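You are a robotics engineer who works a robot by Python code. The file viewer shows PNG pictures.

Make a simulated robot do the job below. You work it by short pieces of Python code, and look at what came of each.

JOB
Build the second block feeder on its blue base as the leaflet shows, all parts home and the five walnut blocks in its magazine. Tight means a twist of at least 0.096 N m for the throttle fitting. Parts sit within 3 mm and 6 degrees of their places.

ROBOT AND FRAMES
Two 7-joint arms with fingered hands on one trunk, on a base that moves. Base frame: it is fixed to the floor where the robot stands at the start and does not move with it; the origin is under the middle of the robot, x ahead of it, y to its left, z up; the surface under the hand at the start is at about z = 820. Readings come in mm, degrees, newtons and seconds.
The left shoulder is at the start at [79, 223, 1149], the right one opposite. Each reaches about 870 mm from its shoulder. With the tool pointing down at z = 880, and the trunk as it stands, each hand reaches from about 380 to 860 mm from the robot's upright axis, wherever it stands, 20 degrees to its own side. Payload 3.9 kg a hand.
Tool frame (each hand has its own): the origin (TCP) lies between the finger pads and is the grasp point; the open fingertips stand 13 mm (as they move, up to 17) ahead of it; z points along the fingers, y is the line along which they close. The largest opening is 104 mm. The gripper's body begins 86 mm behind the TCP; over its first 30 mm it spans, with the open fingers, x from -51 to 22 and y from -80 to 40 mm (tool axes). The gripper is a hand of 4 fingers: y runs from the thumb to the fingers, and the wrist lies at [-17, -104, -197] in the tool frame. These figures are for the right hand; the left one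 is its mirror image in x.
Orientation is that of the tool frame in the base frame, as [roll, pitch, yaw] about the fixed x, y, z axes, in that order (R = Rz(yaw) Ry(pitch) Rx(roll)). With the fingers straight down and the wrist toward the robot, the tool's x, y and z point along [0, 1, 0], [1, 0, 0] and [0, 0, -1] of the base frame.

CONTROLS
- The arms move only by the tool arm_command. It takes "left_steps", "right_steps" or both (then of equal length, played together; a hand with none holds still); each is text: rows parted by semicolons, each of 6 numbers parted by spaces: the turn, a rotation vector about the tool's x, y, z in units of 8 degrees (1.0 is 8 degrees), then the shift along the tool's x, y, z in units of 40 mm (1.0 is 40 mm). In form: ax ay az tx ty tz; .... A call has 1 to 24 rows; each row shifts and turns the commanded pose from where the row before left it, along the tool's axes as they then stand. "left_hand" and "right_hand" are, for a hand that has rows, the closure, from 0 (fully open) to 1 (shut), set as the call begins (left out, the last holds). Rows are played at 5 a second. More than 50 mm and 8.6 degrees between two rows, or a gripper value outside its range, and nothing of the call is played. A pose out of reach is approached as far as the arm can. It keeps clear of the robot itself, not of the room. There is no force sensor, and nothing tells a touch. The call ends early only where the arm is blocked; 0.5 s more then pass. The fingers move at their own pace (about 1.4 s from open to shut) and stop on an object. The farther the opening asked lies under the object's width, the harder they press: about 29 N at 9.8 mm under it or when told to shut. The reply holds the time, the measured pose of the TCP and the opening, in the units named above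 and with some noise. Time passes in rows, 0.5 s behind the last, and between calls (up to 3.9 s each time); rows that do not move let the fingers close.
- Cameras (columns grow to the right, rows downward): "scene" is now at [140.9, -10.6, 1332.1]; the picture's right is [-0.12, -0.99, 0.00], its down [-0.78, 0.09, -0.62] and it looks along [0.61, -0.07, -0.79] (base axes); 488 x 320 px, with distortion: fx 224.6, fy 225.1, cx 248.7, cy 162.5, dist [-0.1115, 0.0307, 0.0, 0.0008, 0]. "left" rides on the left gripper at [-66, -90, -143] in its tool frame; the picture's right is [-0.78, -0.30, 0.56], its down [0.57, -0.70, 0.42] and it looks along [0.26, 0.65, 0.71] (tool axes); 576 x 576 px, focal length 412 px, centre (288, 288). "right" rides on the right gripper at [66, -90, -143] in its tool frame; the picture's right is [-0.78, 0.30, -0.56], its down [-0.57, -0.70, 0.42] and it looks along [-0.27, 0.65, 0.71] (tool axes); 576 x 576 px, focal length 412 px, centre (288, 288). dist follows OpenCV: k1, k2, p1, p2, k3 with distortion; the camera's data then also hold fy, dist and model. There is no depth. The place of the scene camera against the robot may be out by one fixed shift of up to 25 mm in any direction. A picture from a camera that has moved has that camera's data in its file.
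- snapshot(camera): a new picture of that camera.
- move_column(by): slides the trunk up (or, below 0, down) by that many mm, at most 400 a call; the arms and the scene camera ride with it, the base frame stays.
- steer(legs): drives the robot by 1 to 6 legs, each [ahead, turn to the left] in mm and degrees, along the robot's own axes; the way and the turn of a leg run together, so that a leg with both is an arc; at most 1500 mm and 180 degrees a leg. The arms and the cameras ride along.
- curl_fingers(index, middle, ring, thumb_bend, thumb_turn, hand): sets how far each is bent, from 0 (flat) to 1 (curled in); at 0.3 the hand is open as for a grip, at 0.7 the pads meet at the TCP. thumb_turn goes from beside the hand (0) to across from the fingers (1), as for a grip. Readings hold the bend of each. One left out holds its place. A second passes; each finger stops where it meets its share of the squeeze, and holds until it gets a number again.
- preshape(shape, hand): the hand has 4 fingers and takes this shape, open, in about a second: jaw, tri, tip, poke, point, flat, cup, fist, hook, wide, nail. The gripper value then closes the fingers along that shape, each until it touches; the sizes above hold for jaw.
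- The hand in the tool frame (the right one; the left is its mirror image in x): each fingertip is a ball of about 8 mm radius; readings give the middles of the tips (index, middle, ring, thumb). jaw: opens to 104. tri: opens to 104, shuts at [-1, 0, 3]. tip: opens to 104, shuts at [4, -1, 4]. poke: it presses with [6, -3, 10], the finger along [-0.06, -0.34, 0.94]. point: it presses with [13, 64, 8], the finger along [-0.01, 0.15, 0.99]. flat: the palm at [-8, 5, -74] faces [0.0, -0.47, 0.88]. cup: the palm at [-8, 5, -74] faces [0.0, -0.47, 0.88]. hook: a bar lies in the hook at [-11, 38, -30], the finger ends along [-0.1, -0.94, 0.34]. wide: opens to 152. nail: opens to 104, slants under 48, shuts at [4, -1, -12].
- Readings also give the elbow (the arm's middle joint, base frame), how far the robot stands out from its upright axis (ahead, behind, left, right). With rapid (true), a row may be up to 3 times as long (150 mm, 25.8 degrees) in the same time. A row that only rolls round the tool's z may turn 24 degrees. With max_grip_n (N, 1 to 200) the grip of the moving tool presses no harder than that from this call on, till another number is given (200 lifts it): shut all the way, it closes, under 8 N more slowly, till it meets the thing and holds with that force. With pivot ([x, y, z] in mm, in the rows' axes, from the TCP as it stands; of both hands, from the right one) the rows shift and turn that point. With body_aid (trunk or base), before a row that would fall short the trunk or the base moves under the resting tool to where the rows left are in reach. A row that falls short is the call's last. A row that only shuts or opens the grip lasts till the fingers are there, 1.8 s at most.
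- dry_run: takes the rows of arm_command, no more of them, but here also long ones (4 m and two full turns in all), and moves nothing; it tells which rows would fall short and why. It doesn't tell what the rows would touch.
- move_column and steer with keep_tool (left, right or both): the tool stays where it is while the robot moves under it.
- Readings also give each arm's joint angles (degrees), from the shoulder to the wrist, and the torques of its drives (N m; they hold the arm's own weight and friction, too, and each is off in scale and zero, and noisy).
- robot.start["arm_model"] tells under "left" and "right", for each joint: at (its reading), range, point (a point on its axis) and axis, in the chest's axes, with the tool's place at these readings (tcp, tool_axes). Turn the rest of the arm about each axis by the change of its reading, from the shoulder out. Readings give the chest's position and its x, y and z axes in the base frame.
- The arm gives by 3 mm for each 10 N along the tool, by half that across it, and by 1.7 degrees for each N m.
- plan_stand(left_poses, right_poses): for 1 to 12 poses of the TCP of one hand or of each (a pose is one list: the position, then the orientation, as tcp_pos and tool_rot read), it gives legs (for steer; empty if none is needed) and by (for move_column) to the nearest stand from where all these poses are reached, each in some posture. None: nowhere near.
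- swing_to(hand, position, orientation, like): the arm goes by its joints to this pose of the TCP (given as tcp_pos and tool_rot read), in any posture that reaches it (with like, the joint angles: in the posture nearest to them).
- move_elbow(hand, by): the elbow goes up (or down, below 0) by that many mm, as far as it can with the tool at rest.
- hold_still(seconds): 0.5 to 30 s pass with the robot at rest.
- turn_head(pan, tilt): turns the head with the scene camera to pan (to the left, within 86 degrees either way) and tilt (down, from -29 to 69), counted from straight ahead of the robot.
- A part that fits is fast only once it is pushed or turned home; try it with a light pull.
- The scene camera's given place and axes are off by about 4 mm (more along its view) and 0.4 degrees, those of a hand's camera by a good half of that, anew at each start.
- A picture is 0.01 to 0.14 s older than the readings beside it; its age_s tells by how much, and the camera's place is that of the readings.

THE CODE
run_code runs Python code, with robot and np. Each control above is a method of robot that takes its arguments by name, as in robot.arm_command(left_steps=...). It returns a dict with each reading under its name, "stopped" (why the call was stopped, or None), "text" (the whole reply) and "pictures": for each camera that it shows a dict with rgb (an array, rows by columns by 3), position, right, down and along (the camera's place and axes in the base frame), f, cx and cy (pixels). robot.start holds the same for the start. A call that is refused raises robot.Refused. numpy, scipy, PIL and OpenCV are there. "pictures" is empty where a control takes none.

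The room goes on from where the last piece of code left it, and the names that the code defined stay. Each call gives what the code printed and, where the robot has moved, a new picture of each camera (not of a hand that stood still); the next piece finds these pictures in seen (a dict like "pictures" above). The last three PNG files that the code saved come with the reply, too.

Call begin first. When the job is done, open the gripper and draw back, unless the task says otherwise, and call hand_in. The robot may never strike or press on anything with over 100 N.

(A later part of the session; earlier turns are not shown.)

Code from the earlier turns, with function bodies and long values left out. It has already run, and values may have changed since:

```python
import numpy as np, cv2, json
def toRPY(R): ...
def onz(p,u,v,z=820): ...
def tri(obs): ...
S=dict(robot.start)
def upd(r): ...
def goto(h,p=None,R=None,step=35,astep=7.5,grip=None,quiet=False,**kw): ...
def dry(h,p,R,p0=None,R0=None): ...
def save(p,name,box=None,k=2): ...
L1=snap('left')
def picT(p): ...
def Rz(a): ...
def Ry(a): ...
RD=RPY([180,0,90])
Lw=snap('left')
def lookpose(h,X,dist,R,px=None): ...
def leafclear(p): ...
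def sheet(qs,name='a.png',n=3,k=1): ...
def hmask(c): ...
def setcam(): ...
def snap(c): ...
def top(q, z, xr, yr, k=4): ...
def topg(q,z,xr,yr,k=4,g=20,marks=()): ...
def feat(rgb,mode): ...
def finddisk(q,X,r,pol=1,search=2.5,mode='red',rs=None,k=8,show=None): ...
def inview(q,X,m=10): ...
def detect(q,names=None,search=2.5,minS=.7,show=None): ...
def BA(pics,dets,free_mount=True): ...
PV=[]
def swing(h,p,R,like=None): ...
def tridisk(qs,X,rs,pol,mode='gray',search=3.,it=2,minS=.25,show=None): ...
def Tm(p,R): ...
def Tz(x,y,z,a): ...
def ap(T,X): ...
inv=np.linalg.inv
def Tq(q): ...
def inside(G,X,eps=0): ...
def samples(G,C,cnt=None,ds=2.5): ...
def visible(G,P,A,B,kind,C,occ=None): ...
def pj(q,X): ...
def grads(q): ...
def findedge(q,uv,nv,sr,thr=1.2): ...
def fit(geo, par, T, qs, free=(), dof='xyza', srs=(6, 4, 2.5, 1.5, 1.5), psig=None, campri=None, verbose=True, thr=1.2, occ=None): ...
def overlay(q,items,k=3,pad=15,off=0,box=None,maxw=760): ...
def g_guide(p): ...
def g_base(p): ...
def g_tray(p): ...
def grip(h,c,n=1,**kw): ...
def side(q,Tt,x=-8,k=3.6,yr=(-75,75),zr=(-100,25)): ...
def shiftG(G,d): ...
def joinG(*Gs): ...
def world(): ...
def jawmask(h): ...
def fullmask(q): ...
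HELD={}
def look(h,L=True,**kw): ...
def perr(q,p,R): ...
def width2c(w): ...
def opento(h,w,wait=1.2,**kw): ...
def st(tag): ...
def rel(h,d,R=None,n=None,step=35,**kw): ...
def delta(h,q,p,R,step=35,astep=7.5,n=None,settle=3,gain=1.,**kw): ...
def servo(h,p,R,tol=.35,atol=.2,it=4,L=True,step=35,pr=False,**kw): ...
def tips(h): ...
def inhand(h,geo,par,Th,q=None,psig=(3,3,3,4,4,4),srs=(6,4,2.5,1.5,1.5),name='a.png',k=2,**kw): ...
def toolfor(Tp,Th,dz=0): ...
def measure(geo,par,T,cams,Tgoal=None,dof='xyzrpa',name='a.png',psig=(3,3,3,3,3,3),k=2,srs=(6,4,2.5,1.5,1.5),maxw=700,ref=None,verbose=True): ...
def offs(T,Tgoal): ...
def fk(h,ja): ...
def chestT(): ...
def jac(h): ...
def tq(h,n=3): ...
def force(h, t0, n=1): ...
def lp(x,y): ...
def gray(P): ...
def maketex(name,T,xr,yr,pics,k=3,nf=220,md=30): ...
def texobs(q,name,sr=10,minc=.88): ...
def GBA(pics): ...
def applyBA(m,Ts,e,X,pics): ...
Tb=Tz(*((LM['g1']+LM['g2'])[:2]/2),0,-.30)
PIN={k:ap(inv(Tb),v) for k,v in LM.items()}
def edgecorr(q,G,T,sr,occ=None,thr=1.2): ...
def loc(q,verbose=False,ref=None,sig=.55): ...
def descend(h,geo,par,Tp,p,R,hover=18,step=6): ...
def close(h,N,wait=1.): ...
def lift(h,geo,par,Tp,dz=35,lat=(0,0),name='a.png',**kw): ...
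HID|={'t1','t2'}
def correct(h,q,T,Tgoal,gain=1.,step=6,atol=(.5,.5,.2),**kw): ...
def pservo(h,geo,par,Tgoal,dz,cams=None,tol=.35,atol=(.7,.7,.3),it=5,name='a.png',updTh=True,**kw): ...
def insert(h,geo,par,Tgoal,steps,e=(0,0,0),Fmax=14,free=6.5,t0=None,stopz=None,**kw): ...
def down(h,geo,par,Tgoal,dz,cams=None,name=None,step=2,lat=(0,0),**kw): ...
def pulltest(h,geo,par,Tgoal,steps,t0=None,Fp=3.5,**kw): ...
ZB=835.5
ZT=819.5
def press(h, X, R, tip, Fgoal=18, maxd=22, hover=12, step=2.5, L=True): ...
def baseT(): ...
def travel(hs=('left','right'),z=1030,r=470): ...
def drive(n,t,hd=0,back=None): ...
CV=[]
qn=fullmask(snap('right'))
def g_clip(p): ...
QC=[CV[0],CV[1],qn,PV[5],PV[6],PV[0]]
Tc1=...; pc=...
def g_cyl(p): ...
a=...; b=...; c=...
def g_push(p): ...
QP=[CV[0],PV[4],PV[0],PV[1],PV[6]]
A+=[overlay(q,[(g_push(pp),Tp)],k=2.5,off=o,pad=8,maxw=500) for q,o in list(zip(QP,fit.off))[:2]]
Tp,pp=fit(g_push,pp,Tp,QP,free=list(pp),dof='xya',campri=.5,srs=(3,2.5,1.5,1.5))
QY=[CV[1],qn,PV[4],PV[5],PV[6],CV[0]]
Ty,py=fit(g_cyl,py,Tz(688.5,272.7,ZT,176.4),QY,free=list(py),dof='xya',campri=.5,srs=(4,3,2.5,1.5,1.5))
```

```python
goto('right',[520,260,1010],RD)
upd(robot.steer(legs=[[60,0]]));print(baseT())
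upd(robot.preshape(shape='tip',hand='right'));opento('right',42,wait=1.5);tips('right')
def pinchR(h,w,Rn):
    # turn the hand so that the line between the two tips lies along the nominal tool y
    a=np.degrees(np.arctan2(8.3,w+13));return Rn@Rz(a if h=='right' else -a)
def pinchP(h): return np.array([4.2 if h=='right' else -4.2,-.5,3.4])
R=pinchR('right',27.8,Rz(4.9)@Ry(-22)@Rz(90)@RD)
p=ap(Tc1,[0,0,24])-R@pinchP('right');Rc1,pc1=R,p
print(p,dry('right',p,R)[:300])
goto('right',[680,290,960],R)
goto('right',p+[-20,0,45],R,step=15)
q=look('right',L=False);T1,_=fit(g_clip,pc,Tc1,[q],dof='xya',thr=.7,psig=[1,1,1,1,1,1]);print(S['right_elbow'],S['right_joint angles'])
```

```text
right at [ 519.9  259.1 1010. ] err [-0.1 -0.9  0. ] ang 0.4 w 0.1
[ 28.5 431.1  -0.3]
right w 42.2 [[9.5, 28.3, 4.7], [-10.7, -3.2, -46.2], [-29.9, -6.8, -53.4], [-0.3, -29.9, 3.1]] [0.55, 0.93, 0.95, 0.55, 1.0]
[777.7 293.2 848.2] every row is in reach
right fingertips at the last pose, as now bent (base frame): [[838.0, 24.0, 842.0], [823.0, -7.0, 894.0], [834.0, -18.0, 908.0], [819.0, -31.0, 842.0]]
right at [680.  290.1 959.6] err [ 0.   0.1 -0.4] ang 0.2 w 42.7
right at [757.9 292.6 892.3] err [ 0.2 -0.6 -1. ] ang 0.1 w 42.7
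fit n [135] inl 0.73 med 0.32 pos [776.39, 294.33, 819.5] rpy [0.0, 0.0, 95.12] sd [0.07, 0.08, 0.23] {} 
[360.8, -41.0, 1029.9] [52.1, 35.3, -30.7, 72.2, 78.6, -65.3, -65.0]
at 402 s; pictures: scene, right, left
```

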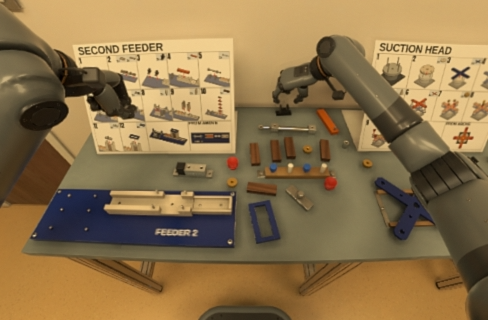

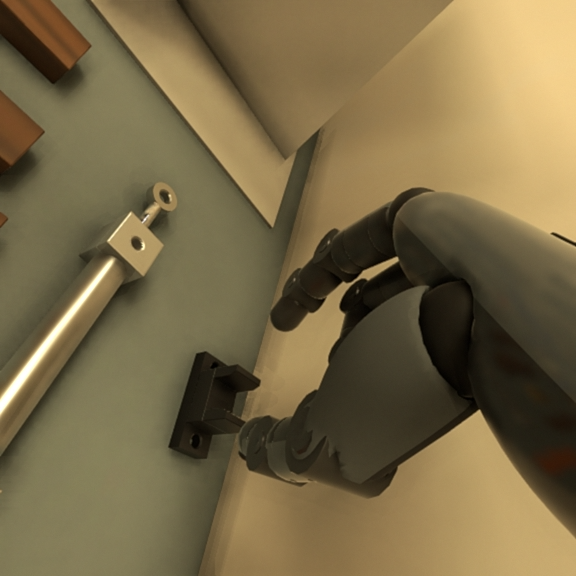

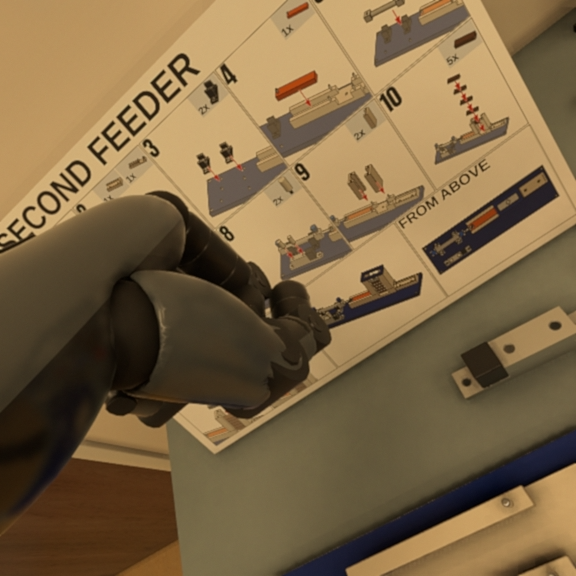

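```python
q['mask']=fullmask(q)['mask']
Tc1,pc=fit(g_clip,pc,Tc1,QC+[q],free=['b','s','h','o','w','L'],dof='xya',campri=.5,thr=.7,srs=(2.5,1.5,1.5))
p=ap(Tc1,[0,0,24])-R@pinchP('right')
q=descend('right',g_clip,pc,Tc1,p,R,hover=22)
close('right',14)
Th=lift('right',g_clip,pc,Tc1,45,lat=(-12,0),thr=.7,k=4)
```

```text
fit n [86, 133, 146, 140, 142, 137, 134] inl 0.83 med 0.17 pos [775.16, 293.37, 819.5] rpy [0.0, 0.0, 94.95] sd [0.24, 0.19, 0.11] {'b': 7.38, 's': 17.92, 'h': 33.67, 'o': 27.78, 'w': 19.87, 'L': 51.65} off 1.0
 servo end 3 [778.1, 293.7, 870.1] [0.26, 0.47, -0.13] [0.41, -0.05, 0.03]
 at [-1.2  0.2  0.4] F [-0.3 -0.2  0.2]
right w 24.5 [[7.4, 18.6, 4.5], [-10.6, -2.7, -56.7], [-30.5, -5.8, -64.8], [-1.1, -18.9, 1.9]] [0.62, 1.0, 1.0, 0.61, 1.0]
Traceback (most recent call last):
  File "code61", line 7, in <module>
    Th=lift('right',g_clip,pc,Tc1,45,lat=(-12,0),thr=.7,k=4)
  File "code47", line 10, in lift
    q=look(h,L=False);T1,_=fit(geo,par,Tp,[q],dof='xyzrpa',psig=[2,2,1,2,2,3],**kw);print(' moved by grip',*[v.round(1) for v in offs(T1,Tp)])
                           ~~~^^^^^^^^^^^^^^^^^^^^^^^^^^^^^^^^^^^^^^^^^^^^^^^^^^^^^
TypeError: fit() got an unexpected keyword argument 'k'
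at 409 s; pictures: scene, right
```

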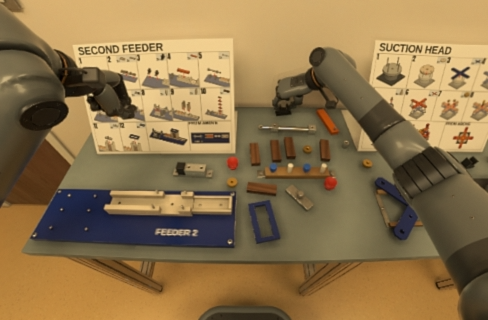

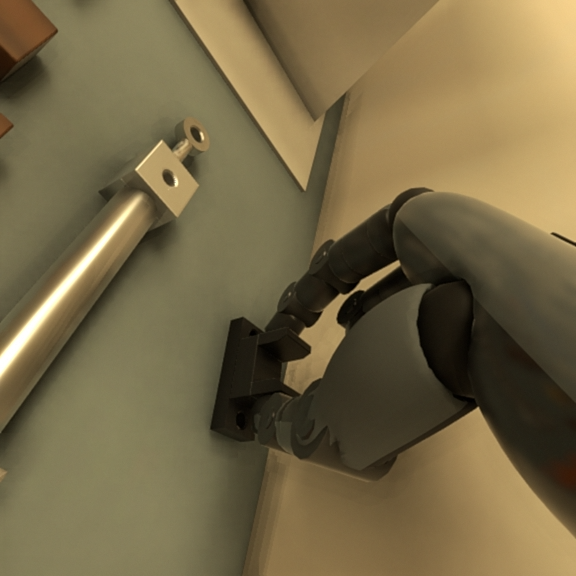

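```python
def lift(h,geo,par,Tp,dz=35,lat=(0,0),name='a.png',k=3,**kw):
    q=look(h,L=False);T1,_=fit(geo,par,Tp,[q],dof='xyzrpa',psig=[2,2,1,2,2,4],verbose=False,**kw);print(' moved by grip',*[v.round(1) for v in offs(T1,Tp)])
    Th=inv(Tq(q))@T1
    delta(h,q,q['tcp']+[lat[0],lat[1],dz],q['R'],step=8)
    Th=inhand(h,geo,par,Th,name=name,k=k,**kw);tips(h);return Th
Th=lift('right',g_clip,pc,Tc1,45,lat=(-12,0),thr=.7,k=4)
q=snap('right');goto('right',[600,270,990],q['R'])
```

```text
moved by grip [ 1.4 -0.1  1.5] [0.1 1.4 2.9]
fit n [99] inl 0.81 med 0.19 pos [763.4, 293.12, 865.99] rpy [0.28, 1.76, 97.63] sd [0.31, 0.23, 0.32, 0.3, 0.49, 0.29] {} 
 in hand [11.73, -1.84, 25.62] change [-0.23, 0.29, 0.19] [0.06, 0.29, -0.15]
right w 24.5 [[7.4, 18.6, 4.5], [-11.7, -2.0, -56.8], [-29.4, -4.5, -63.3], [-1.1, -18.9, 1.9]] [0.62, 1.0, 1.0, 0.61, 1.0]
right at [600.2 269.4 990.4] err [ 0.2 -0.6  0.4] ang 0.1 w 25.1
at 413 s; pictures: scene, right, a.png
```

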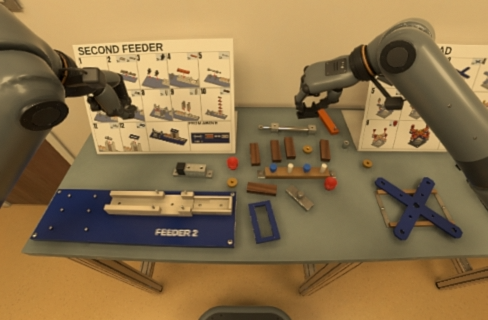

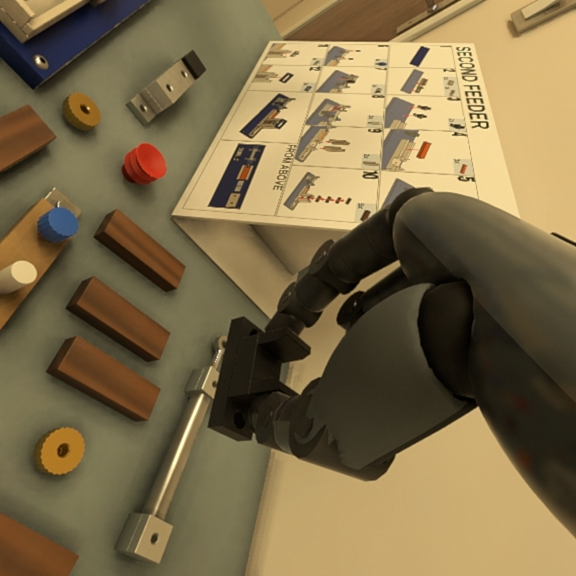

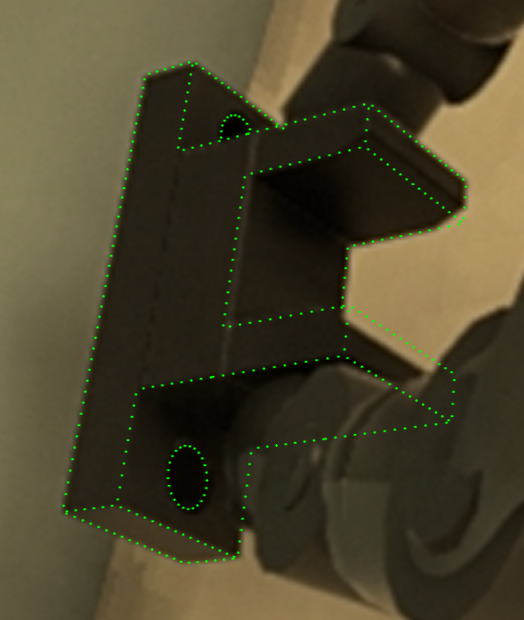

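```python
travel(z=1060)
upd(robot.steer(legs=[[-110,0]]))
drive(-80,-380)
sc2=snap('scene');save(sc2,'a.png',k=3)
```

```text
base [ -71.2 -385.1   -0.5] [517.0, 243.0, 539.0, 553.0]
at 431 s; pictures: scene, right, left, a.png
```

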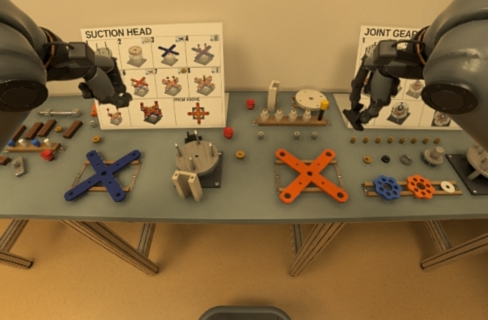

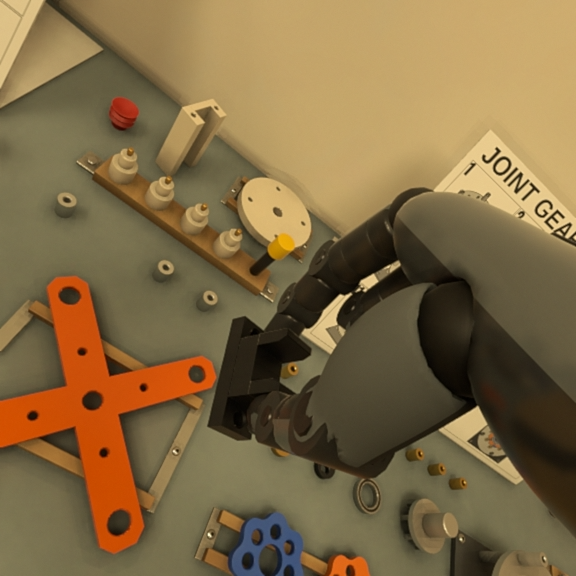

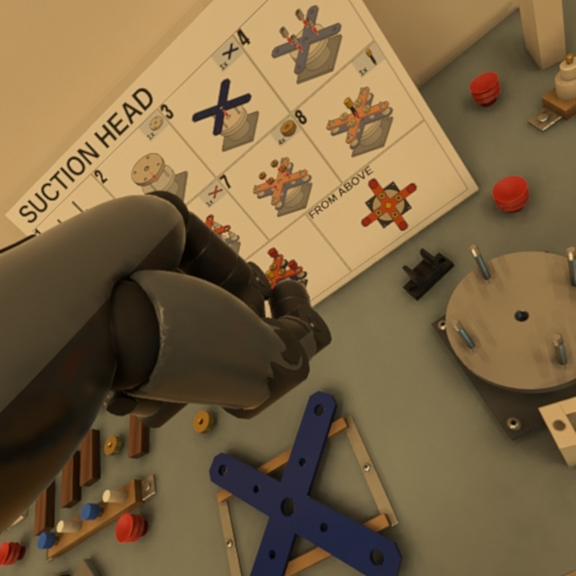

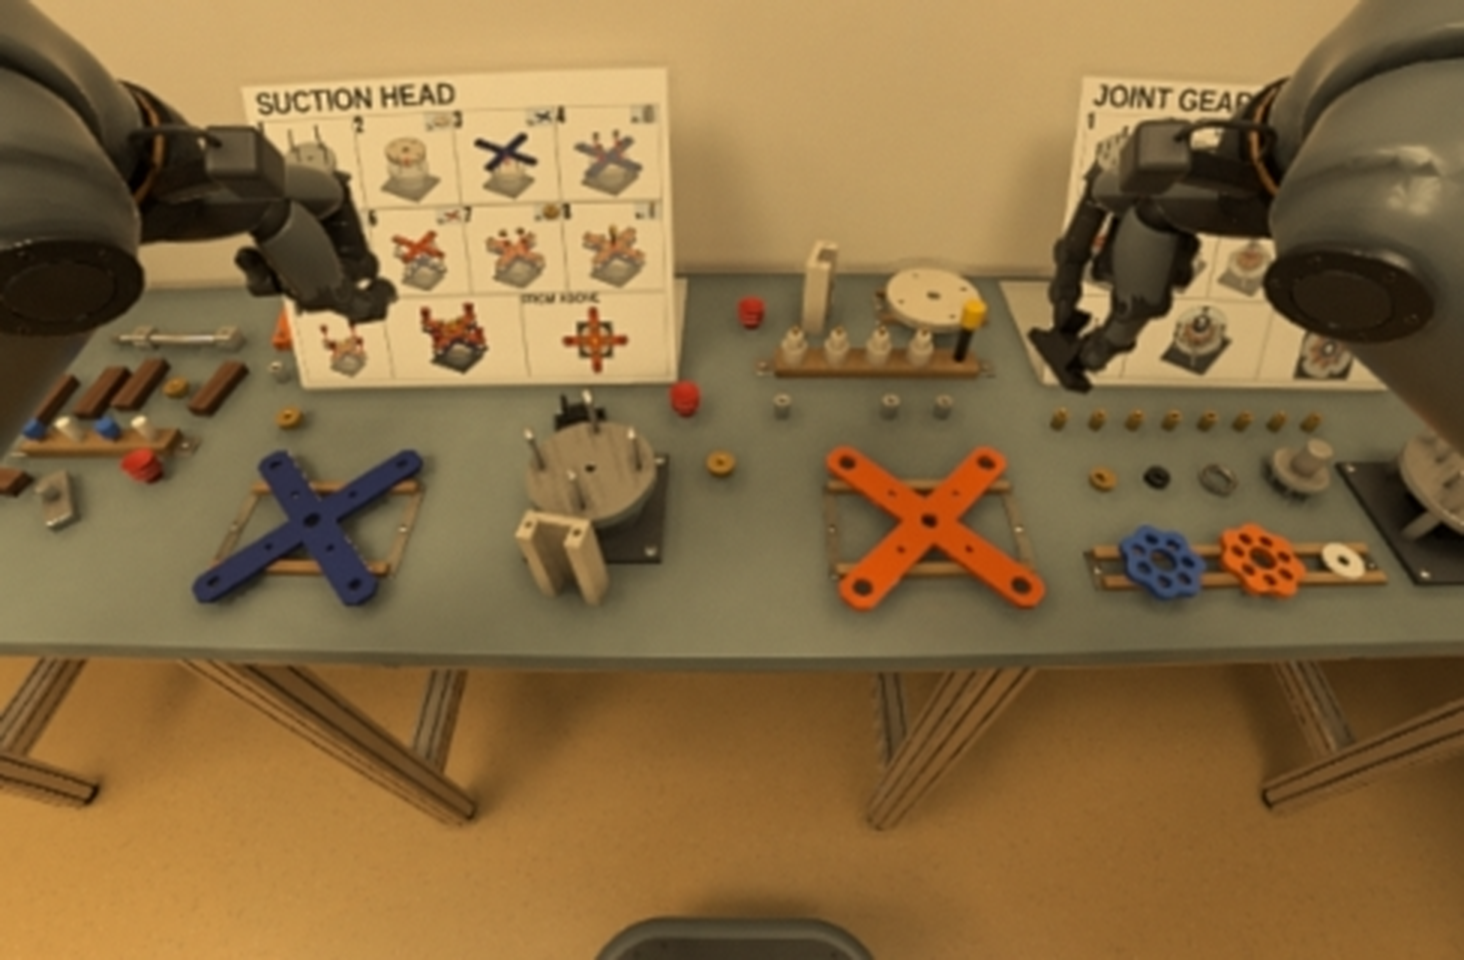

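```python
q0=snap('left');q0['mask']=hmask('left');qT2=fullmask(snap('right'))
print('clip',onz(q0,428,275,830))
XV=[q0]
def view(h,X,d,R,px=None,minz=880):
    p=lookpose(h,X,d,R,px)
    t=dry(h,p,R)
    if not t.startswith('every') or (leafclear(p)<45 and(400<p[1]<920 or -390<p[1]<140)) or p[2]<minz or p[0]>730: print('skip',p,t[:120]);return None
    goto(h,p,R,quiet=True); q=snap(h);q['mask']=hmask(h);return q
for a in [([545,-235,835],290,Rz(0)@Ry(20)@RD),([545,-235,835],290,Rz(-50)@Ry(10)@RD),([390,-250,880],260,Rz(-10)@Ry(10)@RD),([380,-250,880],260,Rz(-60)@Ry(5)@RD)]:
    q=view('left',*a,minz=955)
    if q: XV.append(q)
sheet(XV[1:],n=2,k=1)
```

```text
clip [ 545.3 -238.1  830. ]
skip [ 513.6 -162.4  949.7] every row is in reach
left fingertips at the last pose, as now bent (base frame): [[432.0, -347.0, 1003.0], [437.0, -329
skip [ 567.9 -149.5  942.5] every row is in reach
left fingertips at the last pose, as now bent (base frame): [[471.0, -349.0, 998.0], [488.0, -341.
at 434 s; pictures: scene, left, a.png
```

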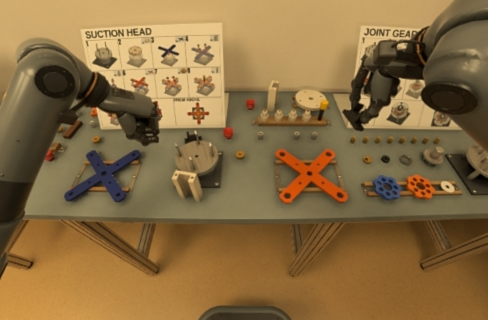

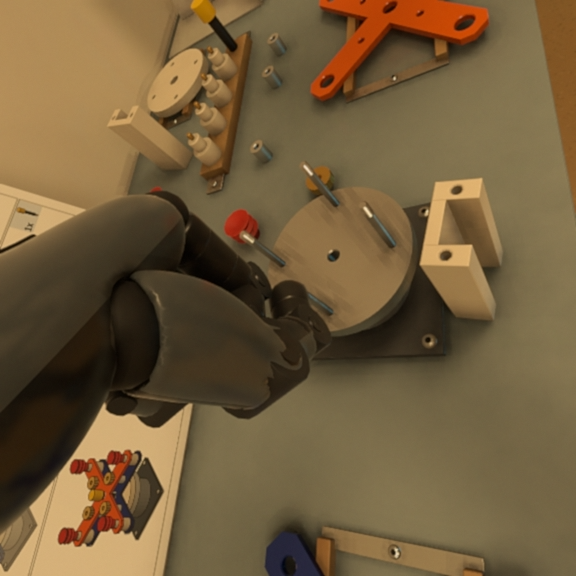

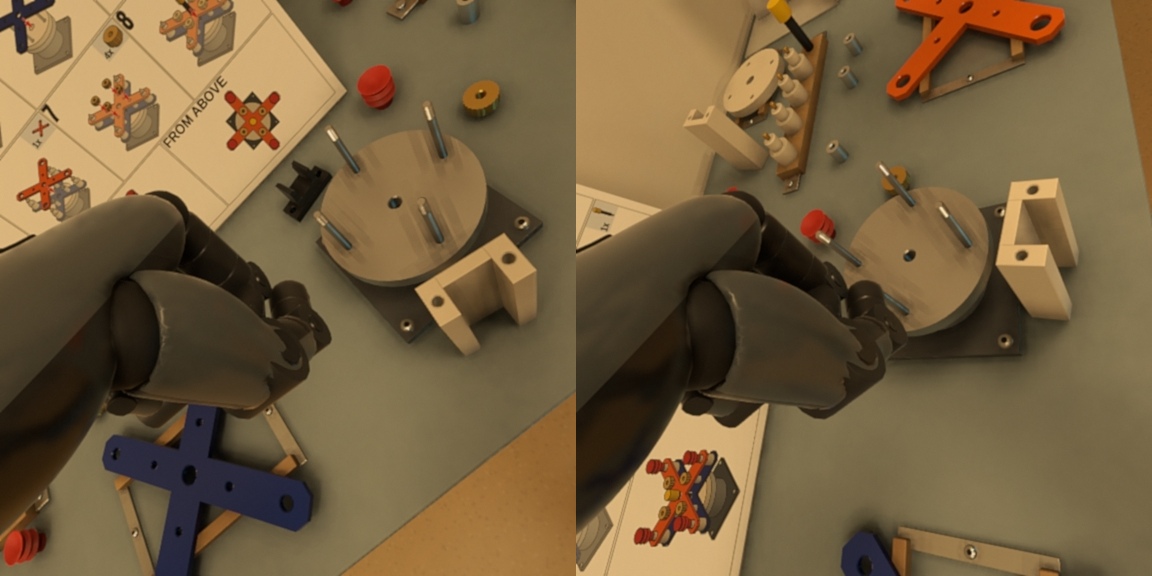

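```python
a,b,c=XV
print('postBL',tri([(a,473,248),(b,330,129),(c,246,237)]))
print('postBR',tri([(a,572,251),(b,426,104),(c,306,165)]))
print('postFL',tri([(a,456,324),(b,318,215)]))
print('postFR',tri([(b,423,202),(c,367,207),(a,559,339)]))
print('disk',tri([(a,521,315),(b,394,202),(c,334,256)]))
h1=tri([(b,437,301),(c,446,256)]);h2=tri([(b,509,258),(c,457,189)]);print(h1,h2)
print('leaf2 BR',tri([(a,479,188),(b,346,92)]))
Tc2,_=fit(g_clip,pc,Tz(547,-238,ZT,98),[a,b],dof='xya',campri=.5,thr=.7,srs=(10,8,6,4,2.5,1.5))
# tower: holes along x, the back toward +y, the opening toward -y
def g_tow(p):
    w=p['w']/2;c=p['c']/2
    return dict(box=[(-w,w,p['yi'],p['yb'],0,p['h']),(-w,-c,p['yf'],p['yi']+1,0,p['h']),(c,w,p['yf'],p['yi']+1,0,p['h'])],circ=[(p['px'],0,p['h'],p['r']),(-p['px'],0,p['h'],p['r'])])
m_=(h1[0]+h2[0])/2;d_=h1[0]-h2[0]
pw=dict(w=50,c=27,yi=5,yb=14,yf=-12,h=m_[2]-ZT,px=19.3,r=3)
Tw1,pw=fit(g_tow,pw,Tz(m_[0],m_[1],ZT,np.degrees(np.arctan2(d_[1],d_[0]))+180),[b,c],free=list(pw),dof='xya',campri=.5,srs=(8,6,4,2.5,1.5,1.5))
sheet([overlay(a,[(g_clip(pc),Tc2)],k=4),overlay(b,[(g_tow(pw),Tw1)],k=3),overlay(c,[(g_tow(pw),Tw1)],k=3)],n=3)
```

```text
postBL (array([ 484.8, -273.5,  920.2]), [1.01, 1.44, 1.52])
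postBR (array([ 439.1, -314.4,  924.9]), [0.48, 1.66, 1.75])
postFL (array([ 438.2, -230.2,  927.3]), [0.44, 0.44])
postFR (array([ 397.3, -272.8,  922.2]), [1.46, 1.34, 0.39])
disk (array([ 441.3, -272.7,  873.5]), [0.7, 0.74, 1.24])
(array([ 359.4, -242.7,  905.4]), [0.71, 0.71]) (array([ 351.3, -281.2,  906.3]), [0.45, 0.45])
leaf2 BR (array([ 607.9, -335.2,  817.9]), [0.3, 0.3])
fit n [132, 140] inl 0.81 med 0.29 pos [548.13, -237.86, 819.5] rpy [0.0, 0.0, 101.05] sd [0.45, 0.36, 0.29] {} off 0.4
fit n [249, 280] inl 0.95 med 0.16 pos [354.84, -261.12, 819.5] rpy [0.0, 0.0, -101.41] sd [0.37, 0.38, 0.09] {'w': 50.37, 'c': 26.84, 'yi': 4.67, 'yb': 12.55, 'yf': -11.72, 'h': 89.13, 'px': 19.26, 'r': 2.77} off 0.5
at 434 s; pictures: a.png
```

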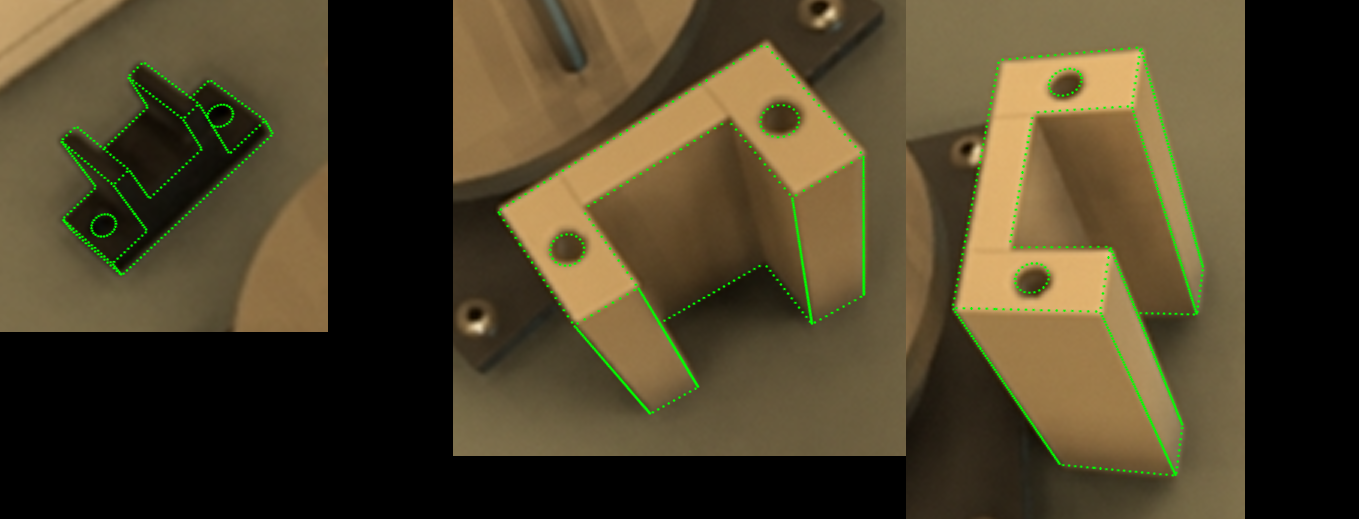

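```python
rel('left',[0,0,50])
upd(robot.preshape(shape='tip',hand='left'));opento('left',42,wait=1.5);tips('left')
R=pinchR('left',27.8,Rz(101-180)@RD)
p=ap(Tc2,[0,0,24])-R@pinchP('left')
print(p,dry('left',p,R)[:100])
goto('left',p+[0,0,140],R)
goto('left',p+[0,0,45],R,step=15)
q=look('left',L=False);Tc2,_=fit(g_clip,pc,Tc2,[a,b,q],dof='xya',thr=.7,campri=.5)
p=ap(Tc2,[0,0,24])-R@pinchP('left')
```

```text
left w 42.3 [[-8.9, 28.2, 4.4], [11.1, -3.0, -46.0], [29.5, -7.3, -53.9], [0.1, -30.2, 2.6]] [0.54, 0.93, 0.95, 0.54, 1.0]
[ 552.2 -236.7  846.9] every row is in reach
left fingertips at the last pose, as now bent (base frame): [[423.0, -448.0, 8
left at [ 550.7 -236.6  988.1] err [-1.5  0.1  1.2] ang 0.2 w 42.3
left at [ 553.1 -237.   892.8] err [ 0.9 -0.3  0.9] ang 0.3 w 42.3
fit n [129, 137, 128] inl 0.73 med 0.30 pos [547.53, -237.47, 819.5] rpy [0.0, 0.0, 101.48] sd [0.34, 0.3, 0.17] {} off 0.7
at 442 s; pictures: scene, left
```

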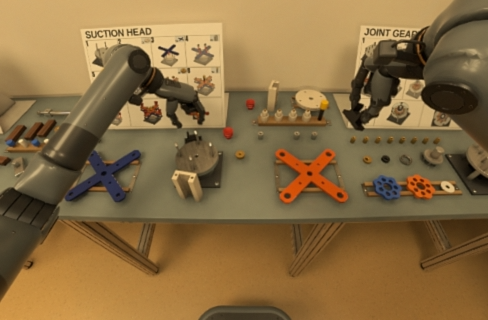

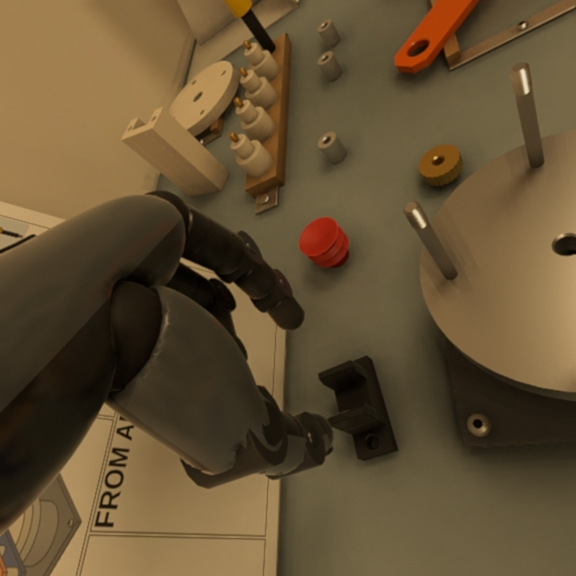

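```python
XV.append(q)
q=descend('left',g_clip,pc,Tc2,p,R,hover=22)
close('left',14)
Th=lift('left',g_clip,pc,Tc2,60,thr=.7,k=3)
rel('left',[-10,0,90]);
travel(z=1060)
drive(-126,850)
q=look('left',verbose=True,sig=3);q=look('right',verbose=True,sig=3);tips('left');tips('right')
```

```text
servo end 3 [551.3, -235.8, 868.8] [-0.31, 0.47, -0.07] [0.04, 0.04, 0.01]
 at [-0.4 -0.3  0.1] F [-0.3  0.1  0.5]
left w 24.1 [[-7.9, 18.3, 4.5], [10.7, -1.8, -57.9], [29.5, -4.1, -65.8], [1.8, -20.2, 2.3]] [0.63, 1.0, 1.0, 0.6, 1.0]
 moved by grip [ 1.3 -0.9  0.4] [-0.6  0.4 -3.8]
fit n [77] inl 0.88 med 0.14 pos [548.0, -235.61, 880.59] rpy [-0.59, -0.98, 98.3] sd [0.3, 0.22, 0.58, 0.47, 0.47, 0.24] {} 
 in hand [-3.23, -1.06, 26.29] change [0.29, 0.28, 0.61] [0.03, -1.39, 0.59]
left w 24.1 [[-7.9, 18.3, 4.5], [10.7, -1.8, -57.9], [29.5, -4.1, -65.8], [1.8, -20.2, 2.3]] [0.63, 1.0, 1.0, 0.6, 1.0]
base [-127.4  861.4   -0.5] [517.0, 242.0, 545.0, 554.0]
 loc [13, 0, 0] 61 med 0.16 [0.17, 0.27, -1.61, -0.01, 0.01, 0.03] [0.48, 0.29, 0.62]
 loc [129, 14, 1] 643 med 0.11 [-0.34, -0.15, -0.04, 0.02, 0.05, 0.02] [0.09, 0.13, 0.16]
left w 22.6 [[-7.9, 18.3, 4.5], [10.7, -1.8, -57.9], [29.5, -4.1, -65.8], [0.4, -18.6, 3.1]] [0.62, 1.0, 1.0, 0.62, 1.0]
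right w 23.6 [[7.7, 17.9, 3.7], [-11.7, -2.0, -56.8], [-29.4, -4.5, -63.3], [0.2, -19.1, 2.6]] [0.63, 1.0, 1.0, 0.62, 1.0]
at 470 s; pictures: scene, right, left, a.png
```

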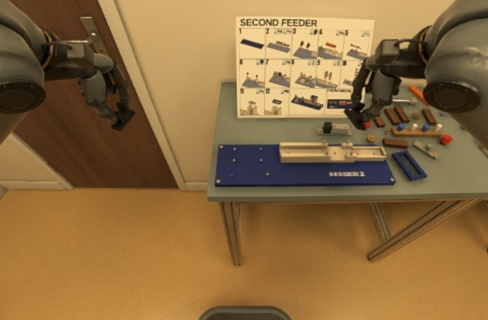

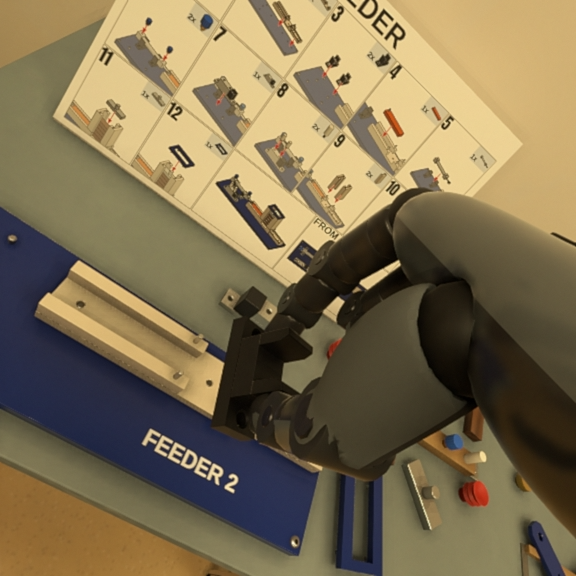

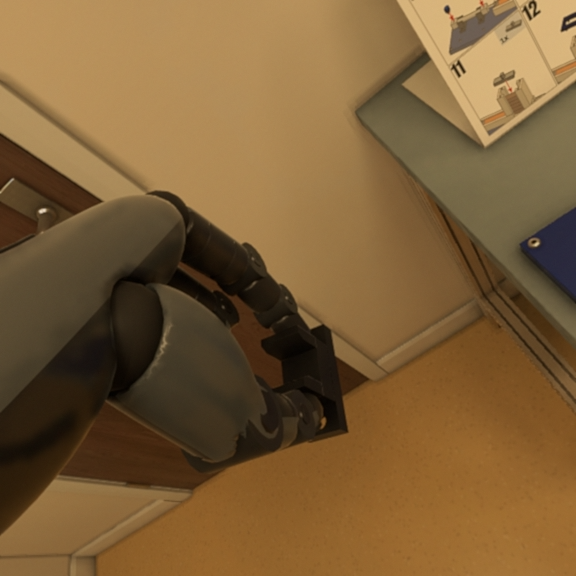

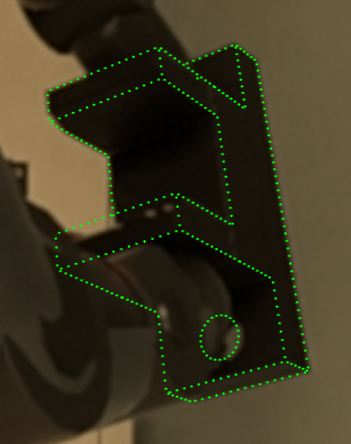

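```python
TGc2=Tb@Tz((PIN['c2b'][0]+PIN['c2f'][0])/2,(PIN['c2b'][1]+PIN['c2f'][1])/2,ZB,0)
TGc1=Tb@Tz((PIN['c1b'][0]+PIN['c1f'][0])/2,(PIN['c1b'][1]+PIN['c1f'][1])/2,ZB,180)
for h in('left','right'): inhand(h,g_clip,pc,HELD[h][1],thr=.7,name=None,psig=(1,1,1,2,2,2))
Rv=Rz(-88)@Ry(-12)@RD
pv=lookpose('left',[420,802,850],380,Rv,(430,270));print(pv,dry('left',pv,Rv)[:200])
p,R=toolfor(TGc2,HELD['right'][1],25);print(p,toRPY(R),dry('right',p,R)[:200])
goto('left',pv,Rv)
goto('right',p+[0,0,70],R);goto('right',p,R,step=15)
q=snap('right');T,qs=measure(g_clip,pc,Tq(q)@HELD['right'][1],['right','left'],TGc2,k=4)
```

```text
fit n [69] inl 0.86 med 0.17 pos [346.63, 1079.87, 1034.36] rpy [-0.45, -1.16, 165.46] sd [0.27, 0.19, 0.48, 0.52, 0.6, 0.28] {} 
 in hand [-3.01, -0.47, 25.98] change [-0.51, -0.36, 0.31] [0.08, -0.54, 0.42]
fit n [86] inl 0.76 med 0.20 pos [341.53, 634.95, 1034.38] rpy [23.61, -0.06, 13.04] sd [0.23, 0.2, 0.43, 0.66, 0.44, 0.22] {} 
 in hand [11.42, -1.0, 25.33] change [0.73, -0.36, 0.46] [1.26, -0.94, -0.78]
[495.2 953.1 996.8] every row is in reach
left fingertips at the last pose, as now bent (base frame): [[789.0, 700.0, 996.0], [817.0, 724.0, 1052.0], [836.0, 722.0, 1059.0], [809.0, 731.0, 990.0]]
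[419.3 801.7 888.3] [174.2  22.9  74.8] every row is in reach
right fingertips at the last pose, as now bent (base frame): [[697.0, 593.0, 883.0], [679.0, 613.0, 944.0], [668.0, 602.0, 958.0], [662.0, 608.0, 883.0]]
left at [493.7 954.2 995.6] err [-1.5  1.2 -1.2] ang 0.2 w 22.5
right at [417.8 801.7 956.7] err [-1.5  0.  -1.6] ang 0.3 w 23.6
right at [420.1 801.7 888.8] err [ 0.8 -0.   0.5] ang 0.3 w 23.6
fit n [92, 120] inl 0.83 med 0.19 pos [421.69, 802.09, 860.19] rpy [-0.45, 0.36, -0.61] sd [0.19, 0.33, 0.31, 0.41, 0.23, 0.26] {} off 0.1
 off goal [0.71, 0.15, 24.69] [-0.45, 0.36, -0.31] cam shifts [[-0.1, 0.3, -0.5], [-0.3, -0.4, 0.1]] [[0.1, -0.1, 0.1], [-0.1, 0.1, -0.1]]
at 477 s; pictures: scene, right, left, a.png
```

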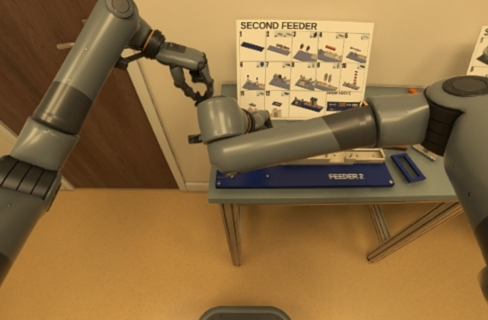

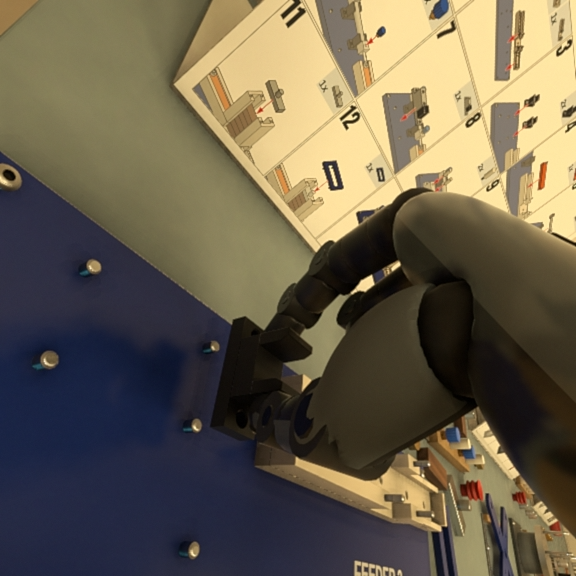

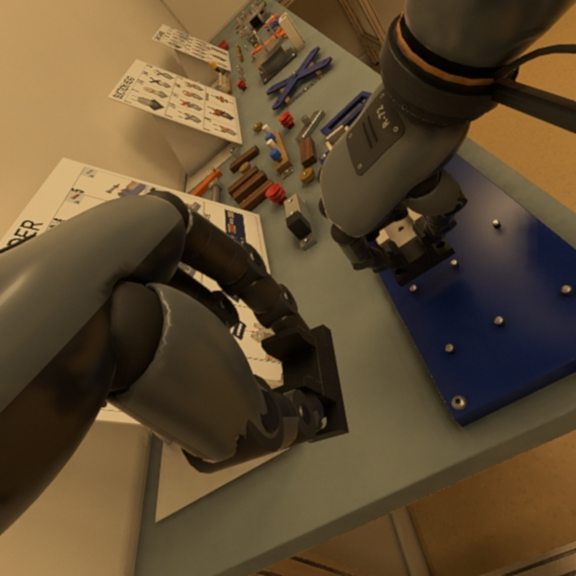

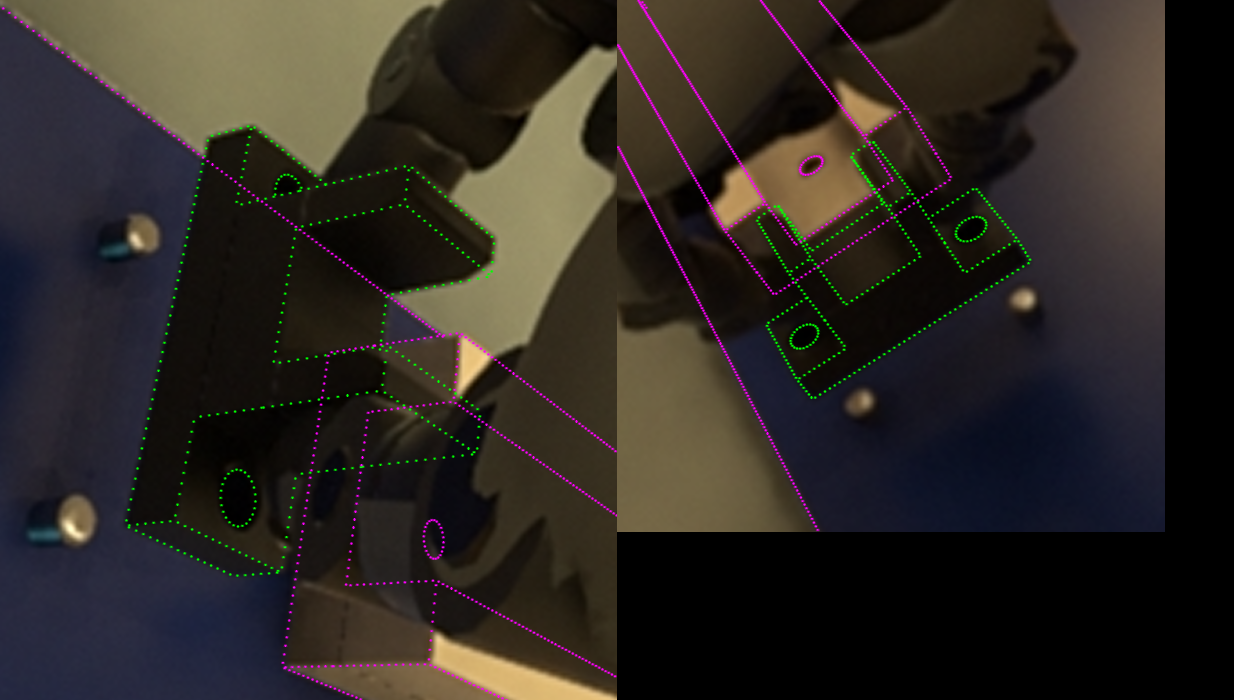

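```python
HELD['right']=(g_clip(pc),inv(Tq(qs[0]))@T)
T,qs=pservo('right',g_clip,pc,TGc2,8.5,name=None,atol=(1,1,.6),srs=(3,2,1.5),psig=(1.5,1.5,1.5,1,1,1))
e,a=offs(T,TGc2)
T,e,a=insert('right',g_clip,pc,TGc2,[2,3,3,3,3,3,3],e=e,Fmax=12,srs=(4,2.5,1.5),psig=(1.5,1.5,1.5,2,2,2))
```

```text
part 0 [0.76, 0.12, 16.16] [-0.45, 0.36, -0.36]
 part 1 [-0.52, 0.21, 0.33] [-0.2, 0.27, -0.36]
 part 2 [-0.54, -0.61, 0.13] [-0.11, 0.37, -0.43]
 part 3 [0.64, 0.14, 0.54] [-0.17, 0.39, -0.45]
 part 4 [0.68, -0.09, 0.38] [-0.25, 0.34, -0.36]
 part 5 [-0.13, 0.32, 1.31] [-0.07, 0.29, -0.51]
 down 2 off [-0.2, -0.3, 7.6] [-0.4, 1.1, 1.8] slip [-0.5, -0.6, 0.4] z 870.8   F [-0.1 -0.   0.1]
 down 3 off [0.0, 0.5, 6.2] [-0.0, 0.6, 0.6] slip [0.1, 0.3, 0.1] z 869.4   F [ 0.7 -0.3 -3.3]
 down 3 off [-0.3, 0.6, 1.0] [0.0, 0.2, -0.4] slip [0.2, 0.4, -0.3] z 864.5   F [ 0.4  0.3 -0. ]
 down 3 off [-0.7, 0.9, 0.9] [1.1, 0.2, -0.3] slip [-0.3, 0.3, 0.4] z 864.0   F [ 1.5 -0.5 -5.7]
 down 3 off [-0.5, 1.0, 0.9] [1.1, 0.1, -0.2] slip [-0.7, -0.4, 0.7] z 863.3   F [  4.4   2.  -10.6]
 down 3 off [-0.4, 1.0, 0.8] [1.2, -0.0, -0.1] slip [-0.1, -0.2, 0.7] z 862.5   F [  4.2   1.1 -15.7]
at 492 s; pictures: scene, right
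```

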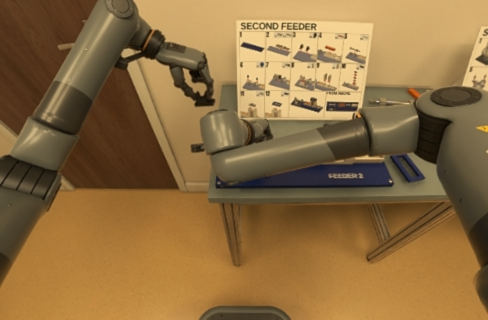

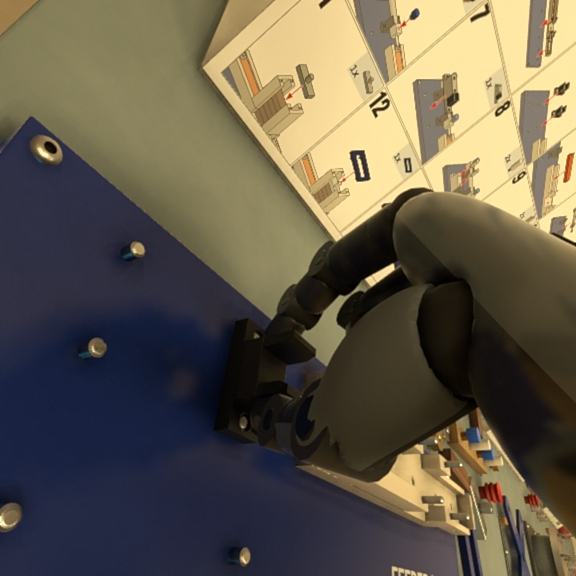

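```python
T,e,a=pulltest('right',g_clip,pc,TGc2,[7,2,2,2,2],srs=(4,2.5,1.5),psig=(1.5,1.5,1.5,2,2,2))
```

```text
down -7 off [-0.4, 0.9, 0.9] [1.0, 0.0, -0.2] slip [0.3, 0.8, -1.3] z 863.9   F [ 3.1  0.  -2.7]
 down -2 off [-0.4, 1.1, 0.8] [1.1, 0.0, -0.3] slip [-0.0, 0.1, -0.1] z 863.9   F [ 3.2  0.8 -0.4]
 down -2 off [-0.5, 1.0, 1.0] [1.0, 0.1, -0.3] slip [0.1, -0.2, -0.5] z 864.5   F [2.7 0.4 3.3]
 down -2 off [-0.3, 1.1, 0.9] [1.6, -0.3, 0.1] slip [0.3, 0.3, -0.6] z 865.1   F [ 2.2 -1.1  7.2]
at 499 s; pictures: scene
```

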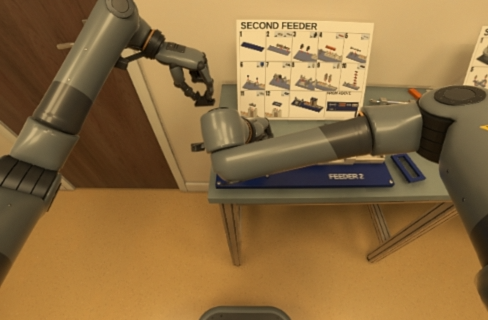

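```python
rel('right',[0,0,-4]);opento('right',44,max_grip_n=200);HELD.pop('right');HID|={'c2b','c2f'}
rel('right',[0,5,45],step=12);upd(robot.hold_still(seconds=.5))
QQ=[look('right'),look('left')]
goto('right',[400,680,980],Rz(40)@RD)
upd(robot.preshape(shape='fist',hand='right'))
q=view('right',[420,835,850],270,Rz(70)@Ry(-5)@RD,px=(150,290));QQ.append(loc(q));print(q['tcp'])
T,pc2=fit(g_clip,pc,TGc2,QQ,free=[k for k in pc if k!='r'],dof='xya',campri=.1,thr=.7,srs=(2.5,1.5,1.5));print(offs(T,TGc2))
sheet([overlay(q,[(g_clip(pc2),T)],k=5) for q in QQ],n=3)
```

```text
right at [397.4 679.9 979.8] err [-2.6 -0.1 -0.2] ang 0.3 w 42.8
[462.1 757.9 932.2]
fit n [145, 139, 150] inl 0.83 med 0.17 pos [420.76, 801.96, 835.5] rpy [0.0, 0.0, -0.38] sd [0.07, 0.08, 0.13] {'w': 19.61, 'L': 51.89, 'o': 27.63, 'i': 17.17, 'b': 7.53, 's': 18.59, 'h': 34.1} off 0.0
(array([-0.2,  0. ,  0. ]), array([ 0. ,  0. , -0.1]))
at 509 s; pictures: scene, right, a.png
```

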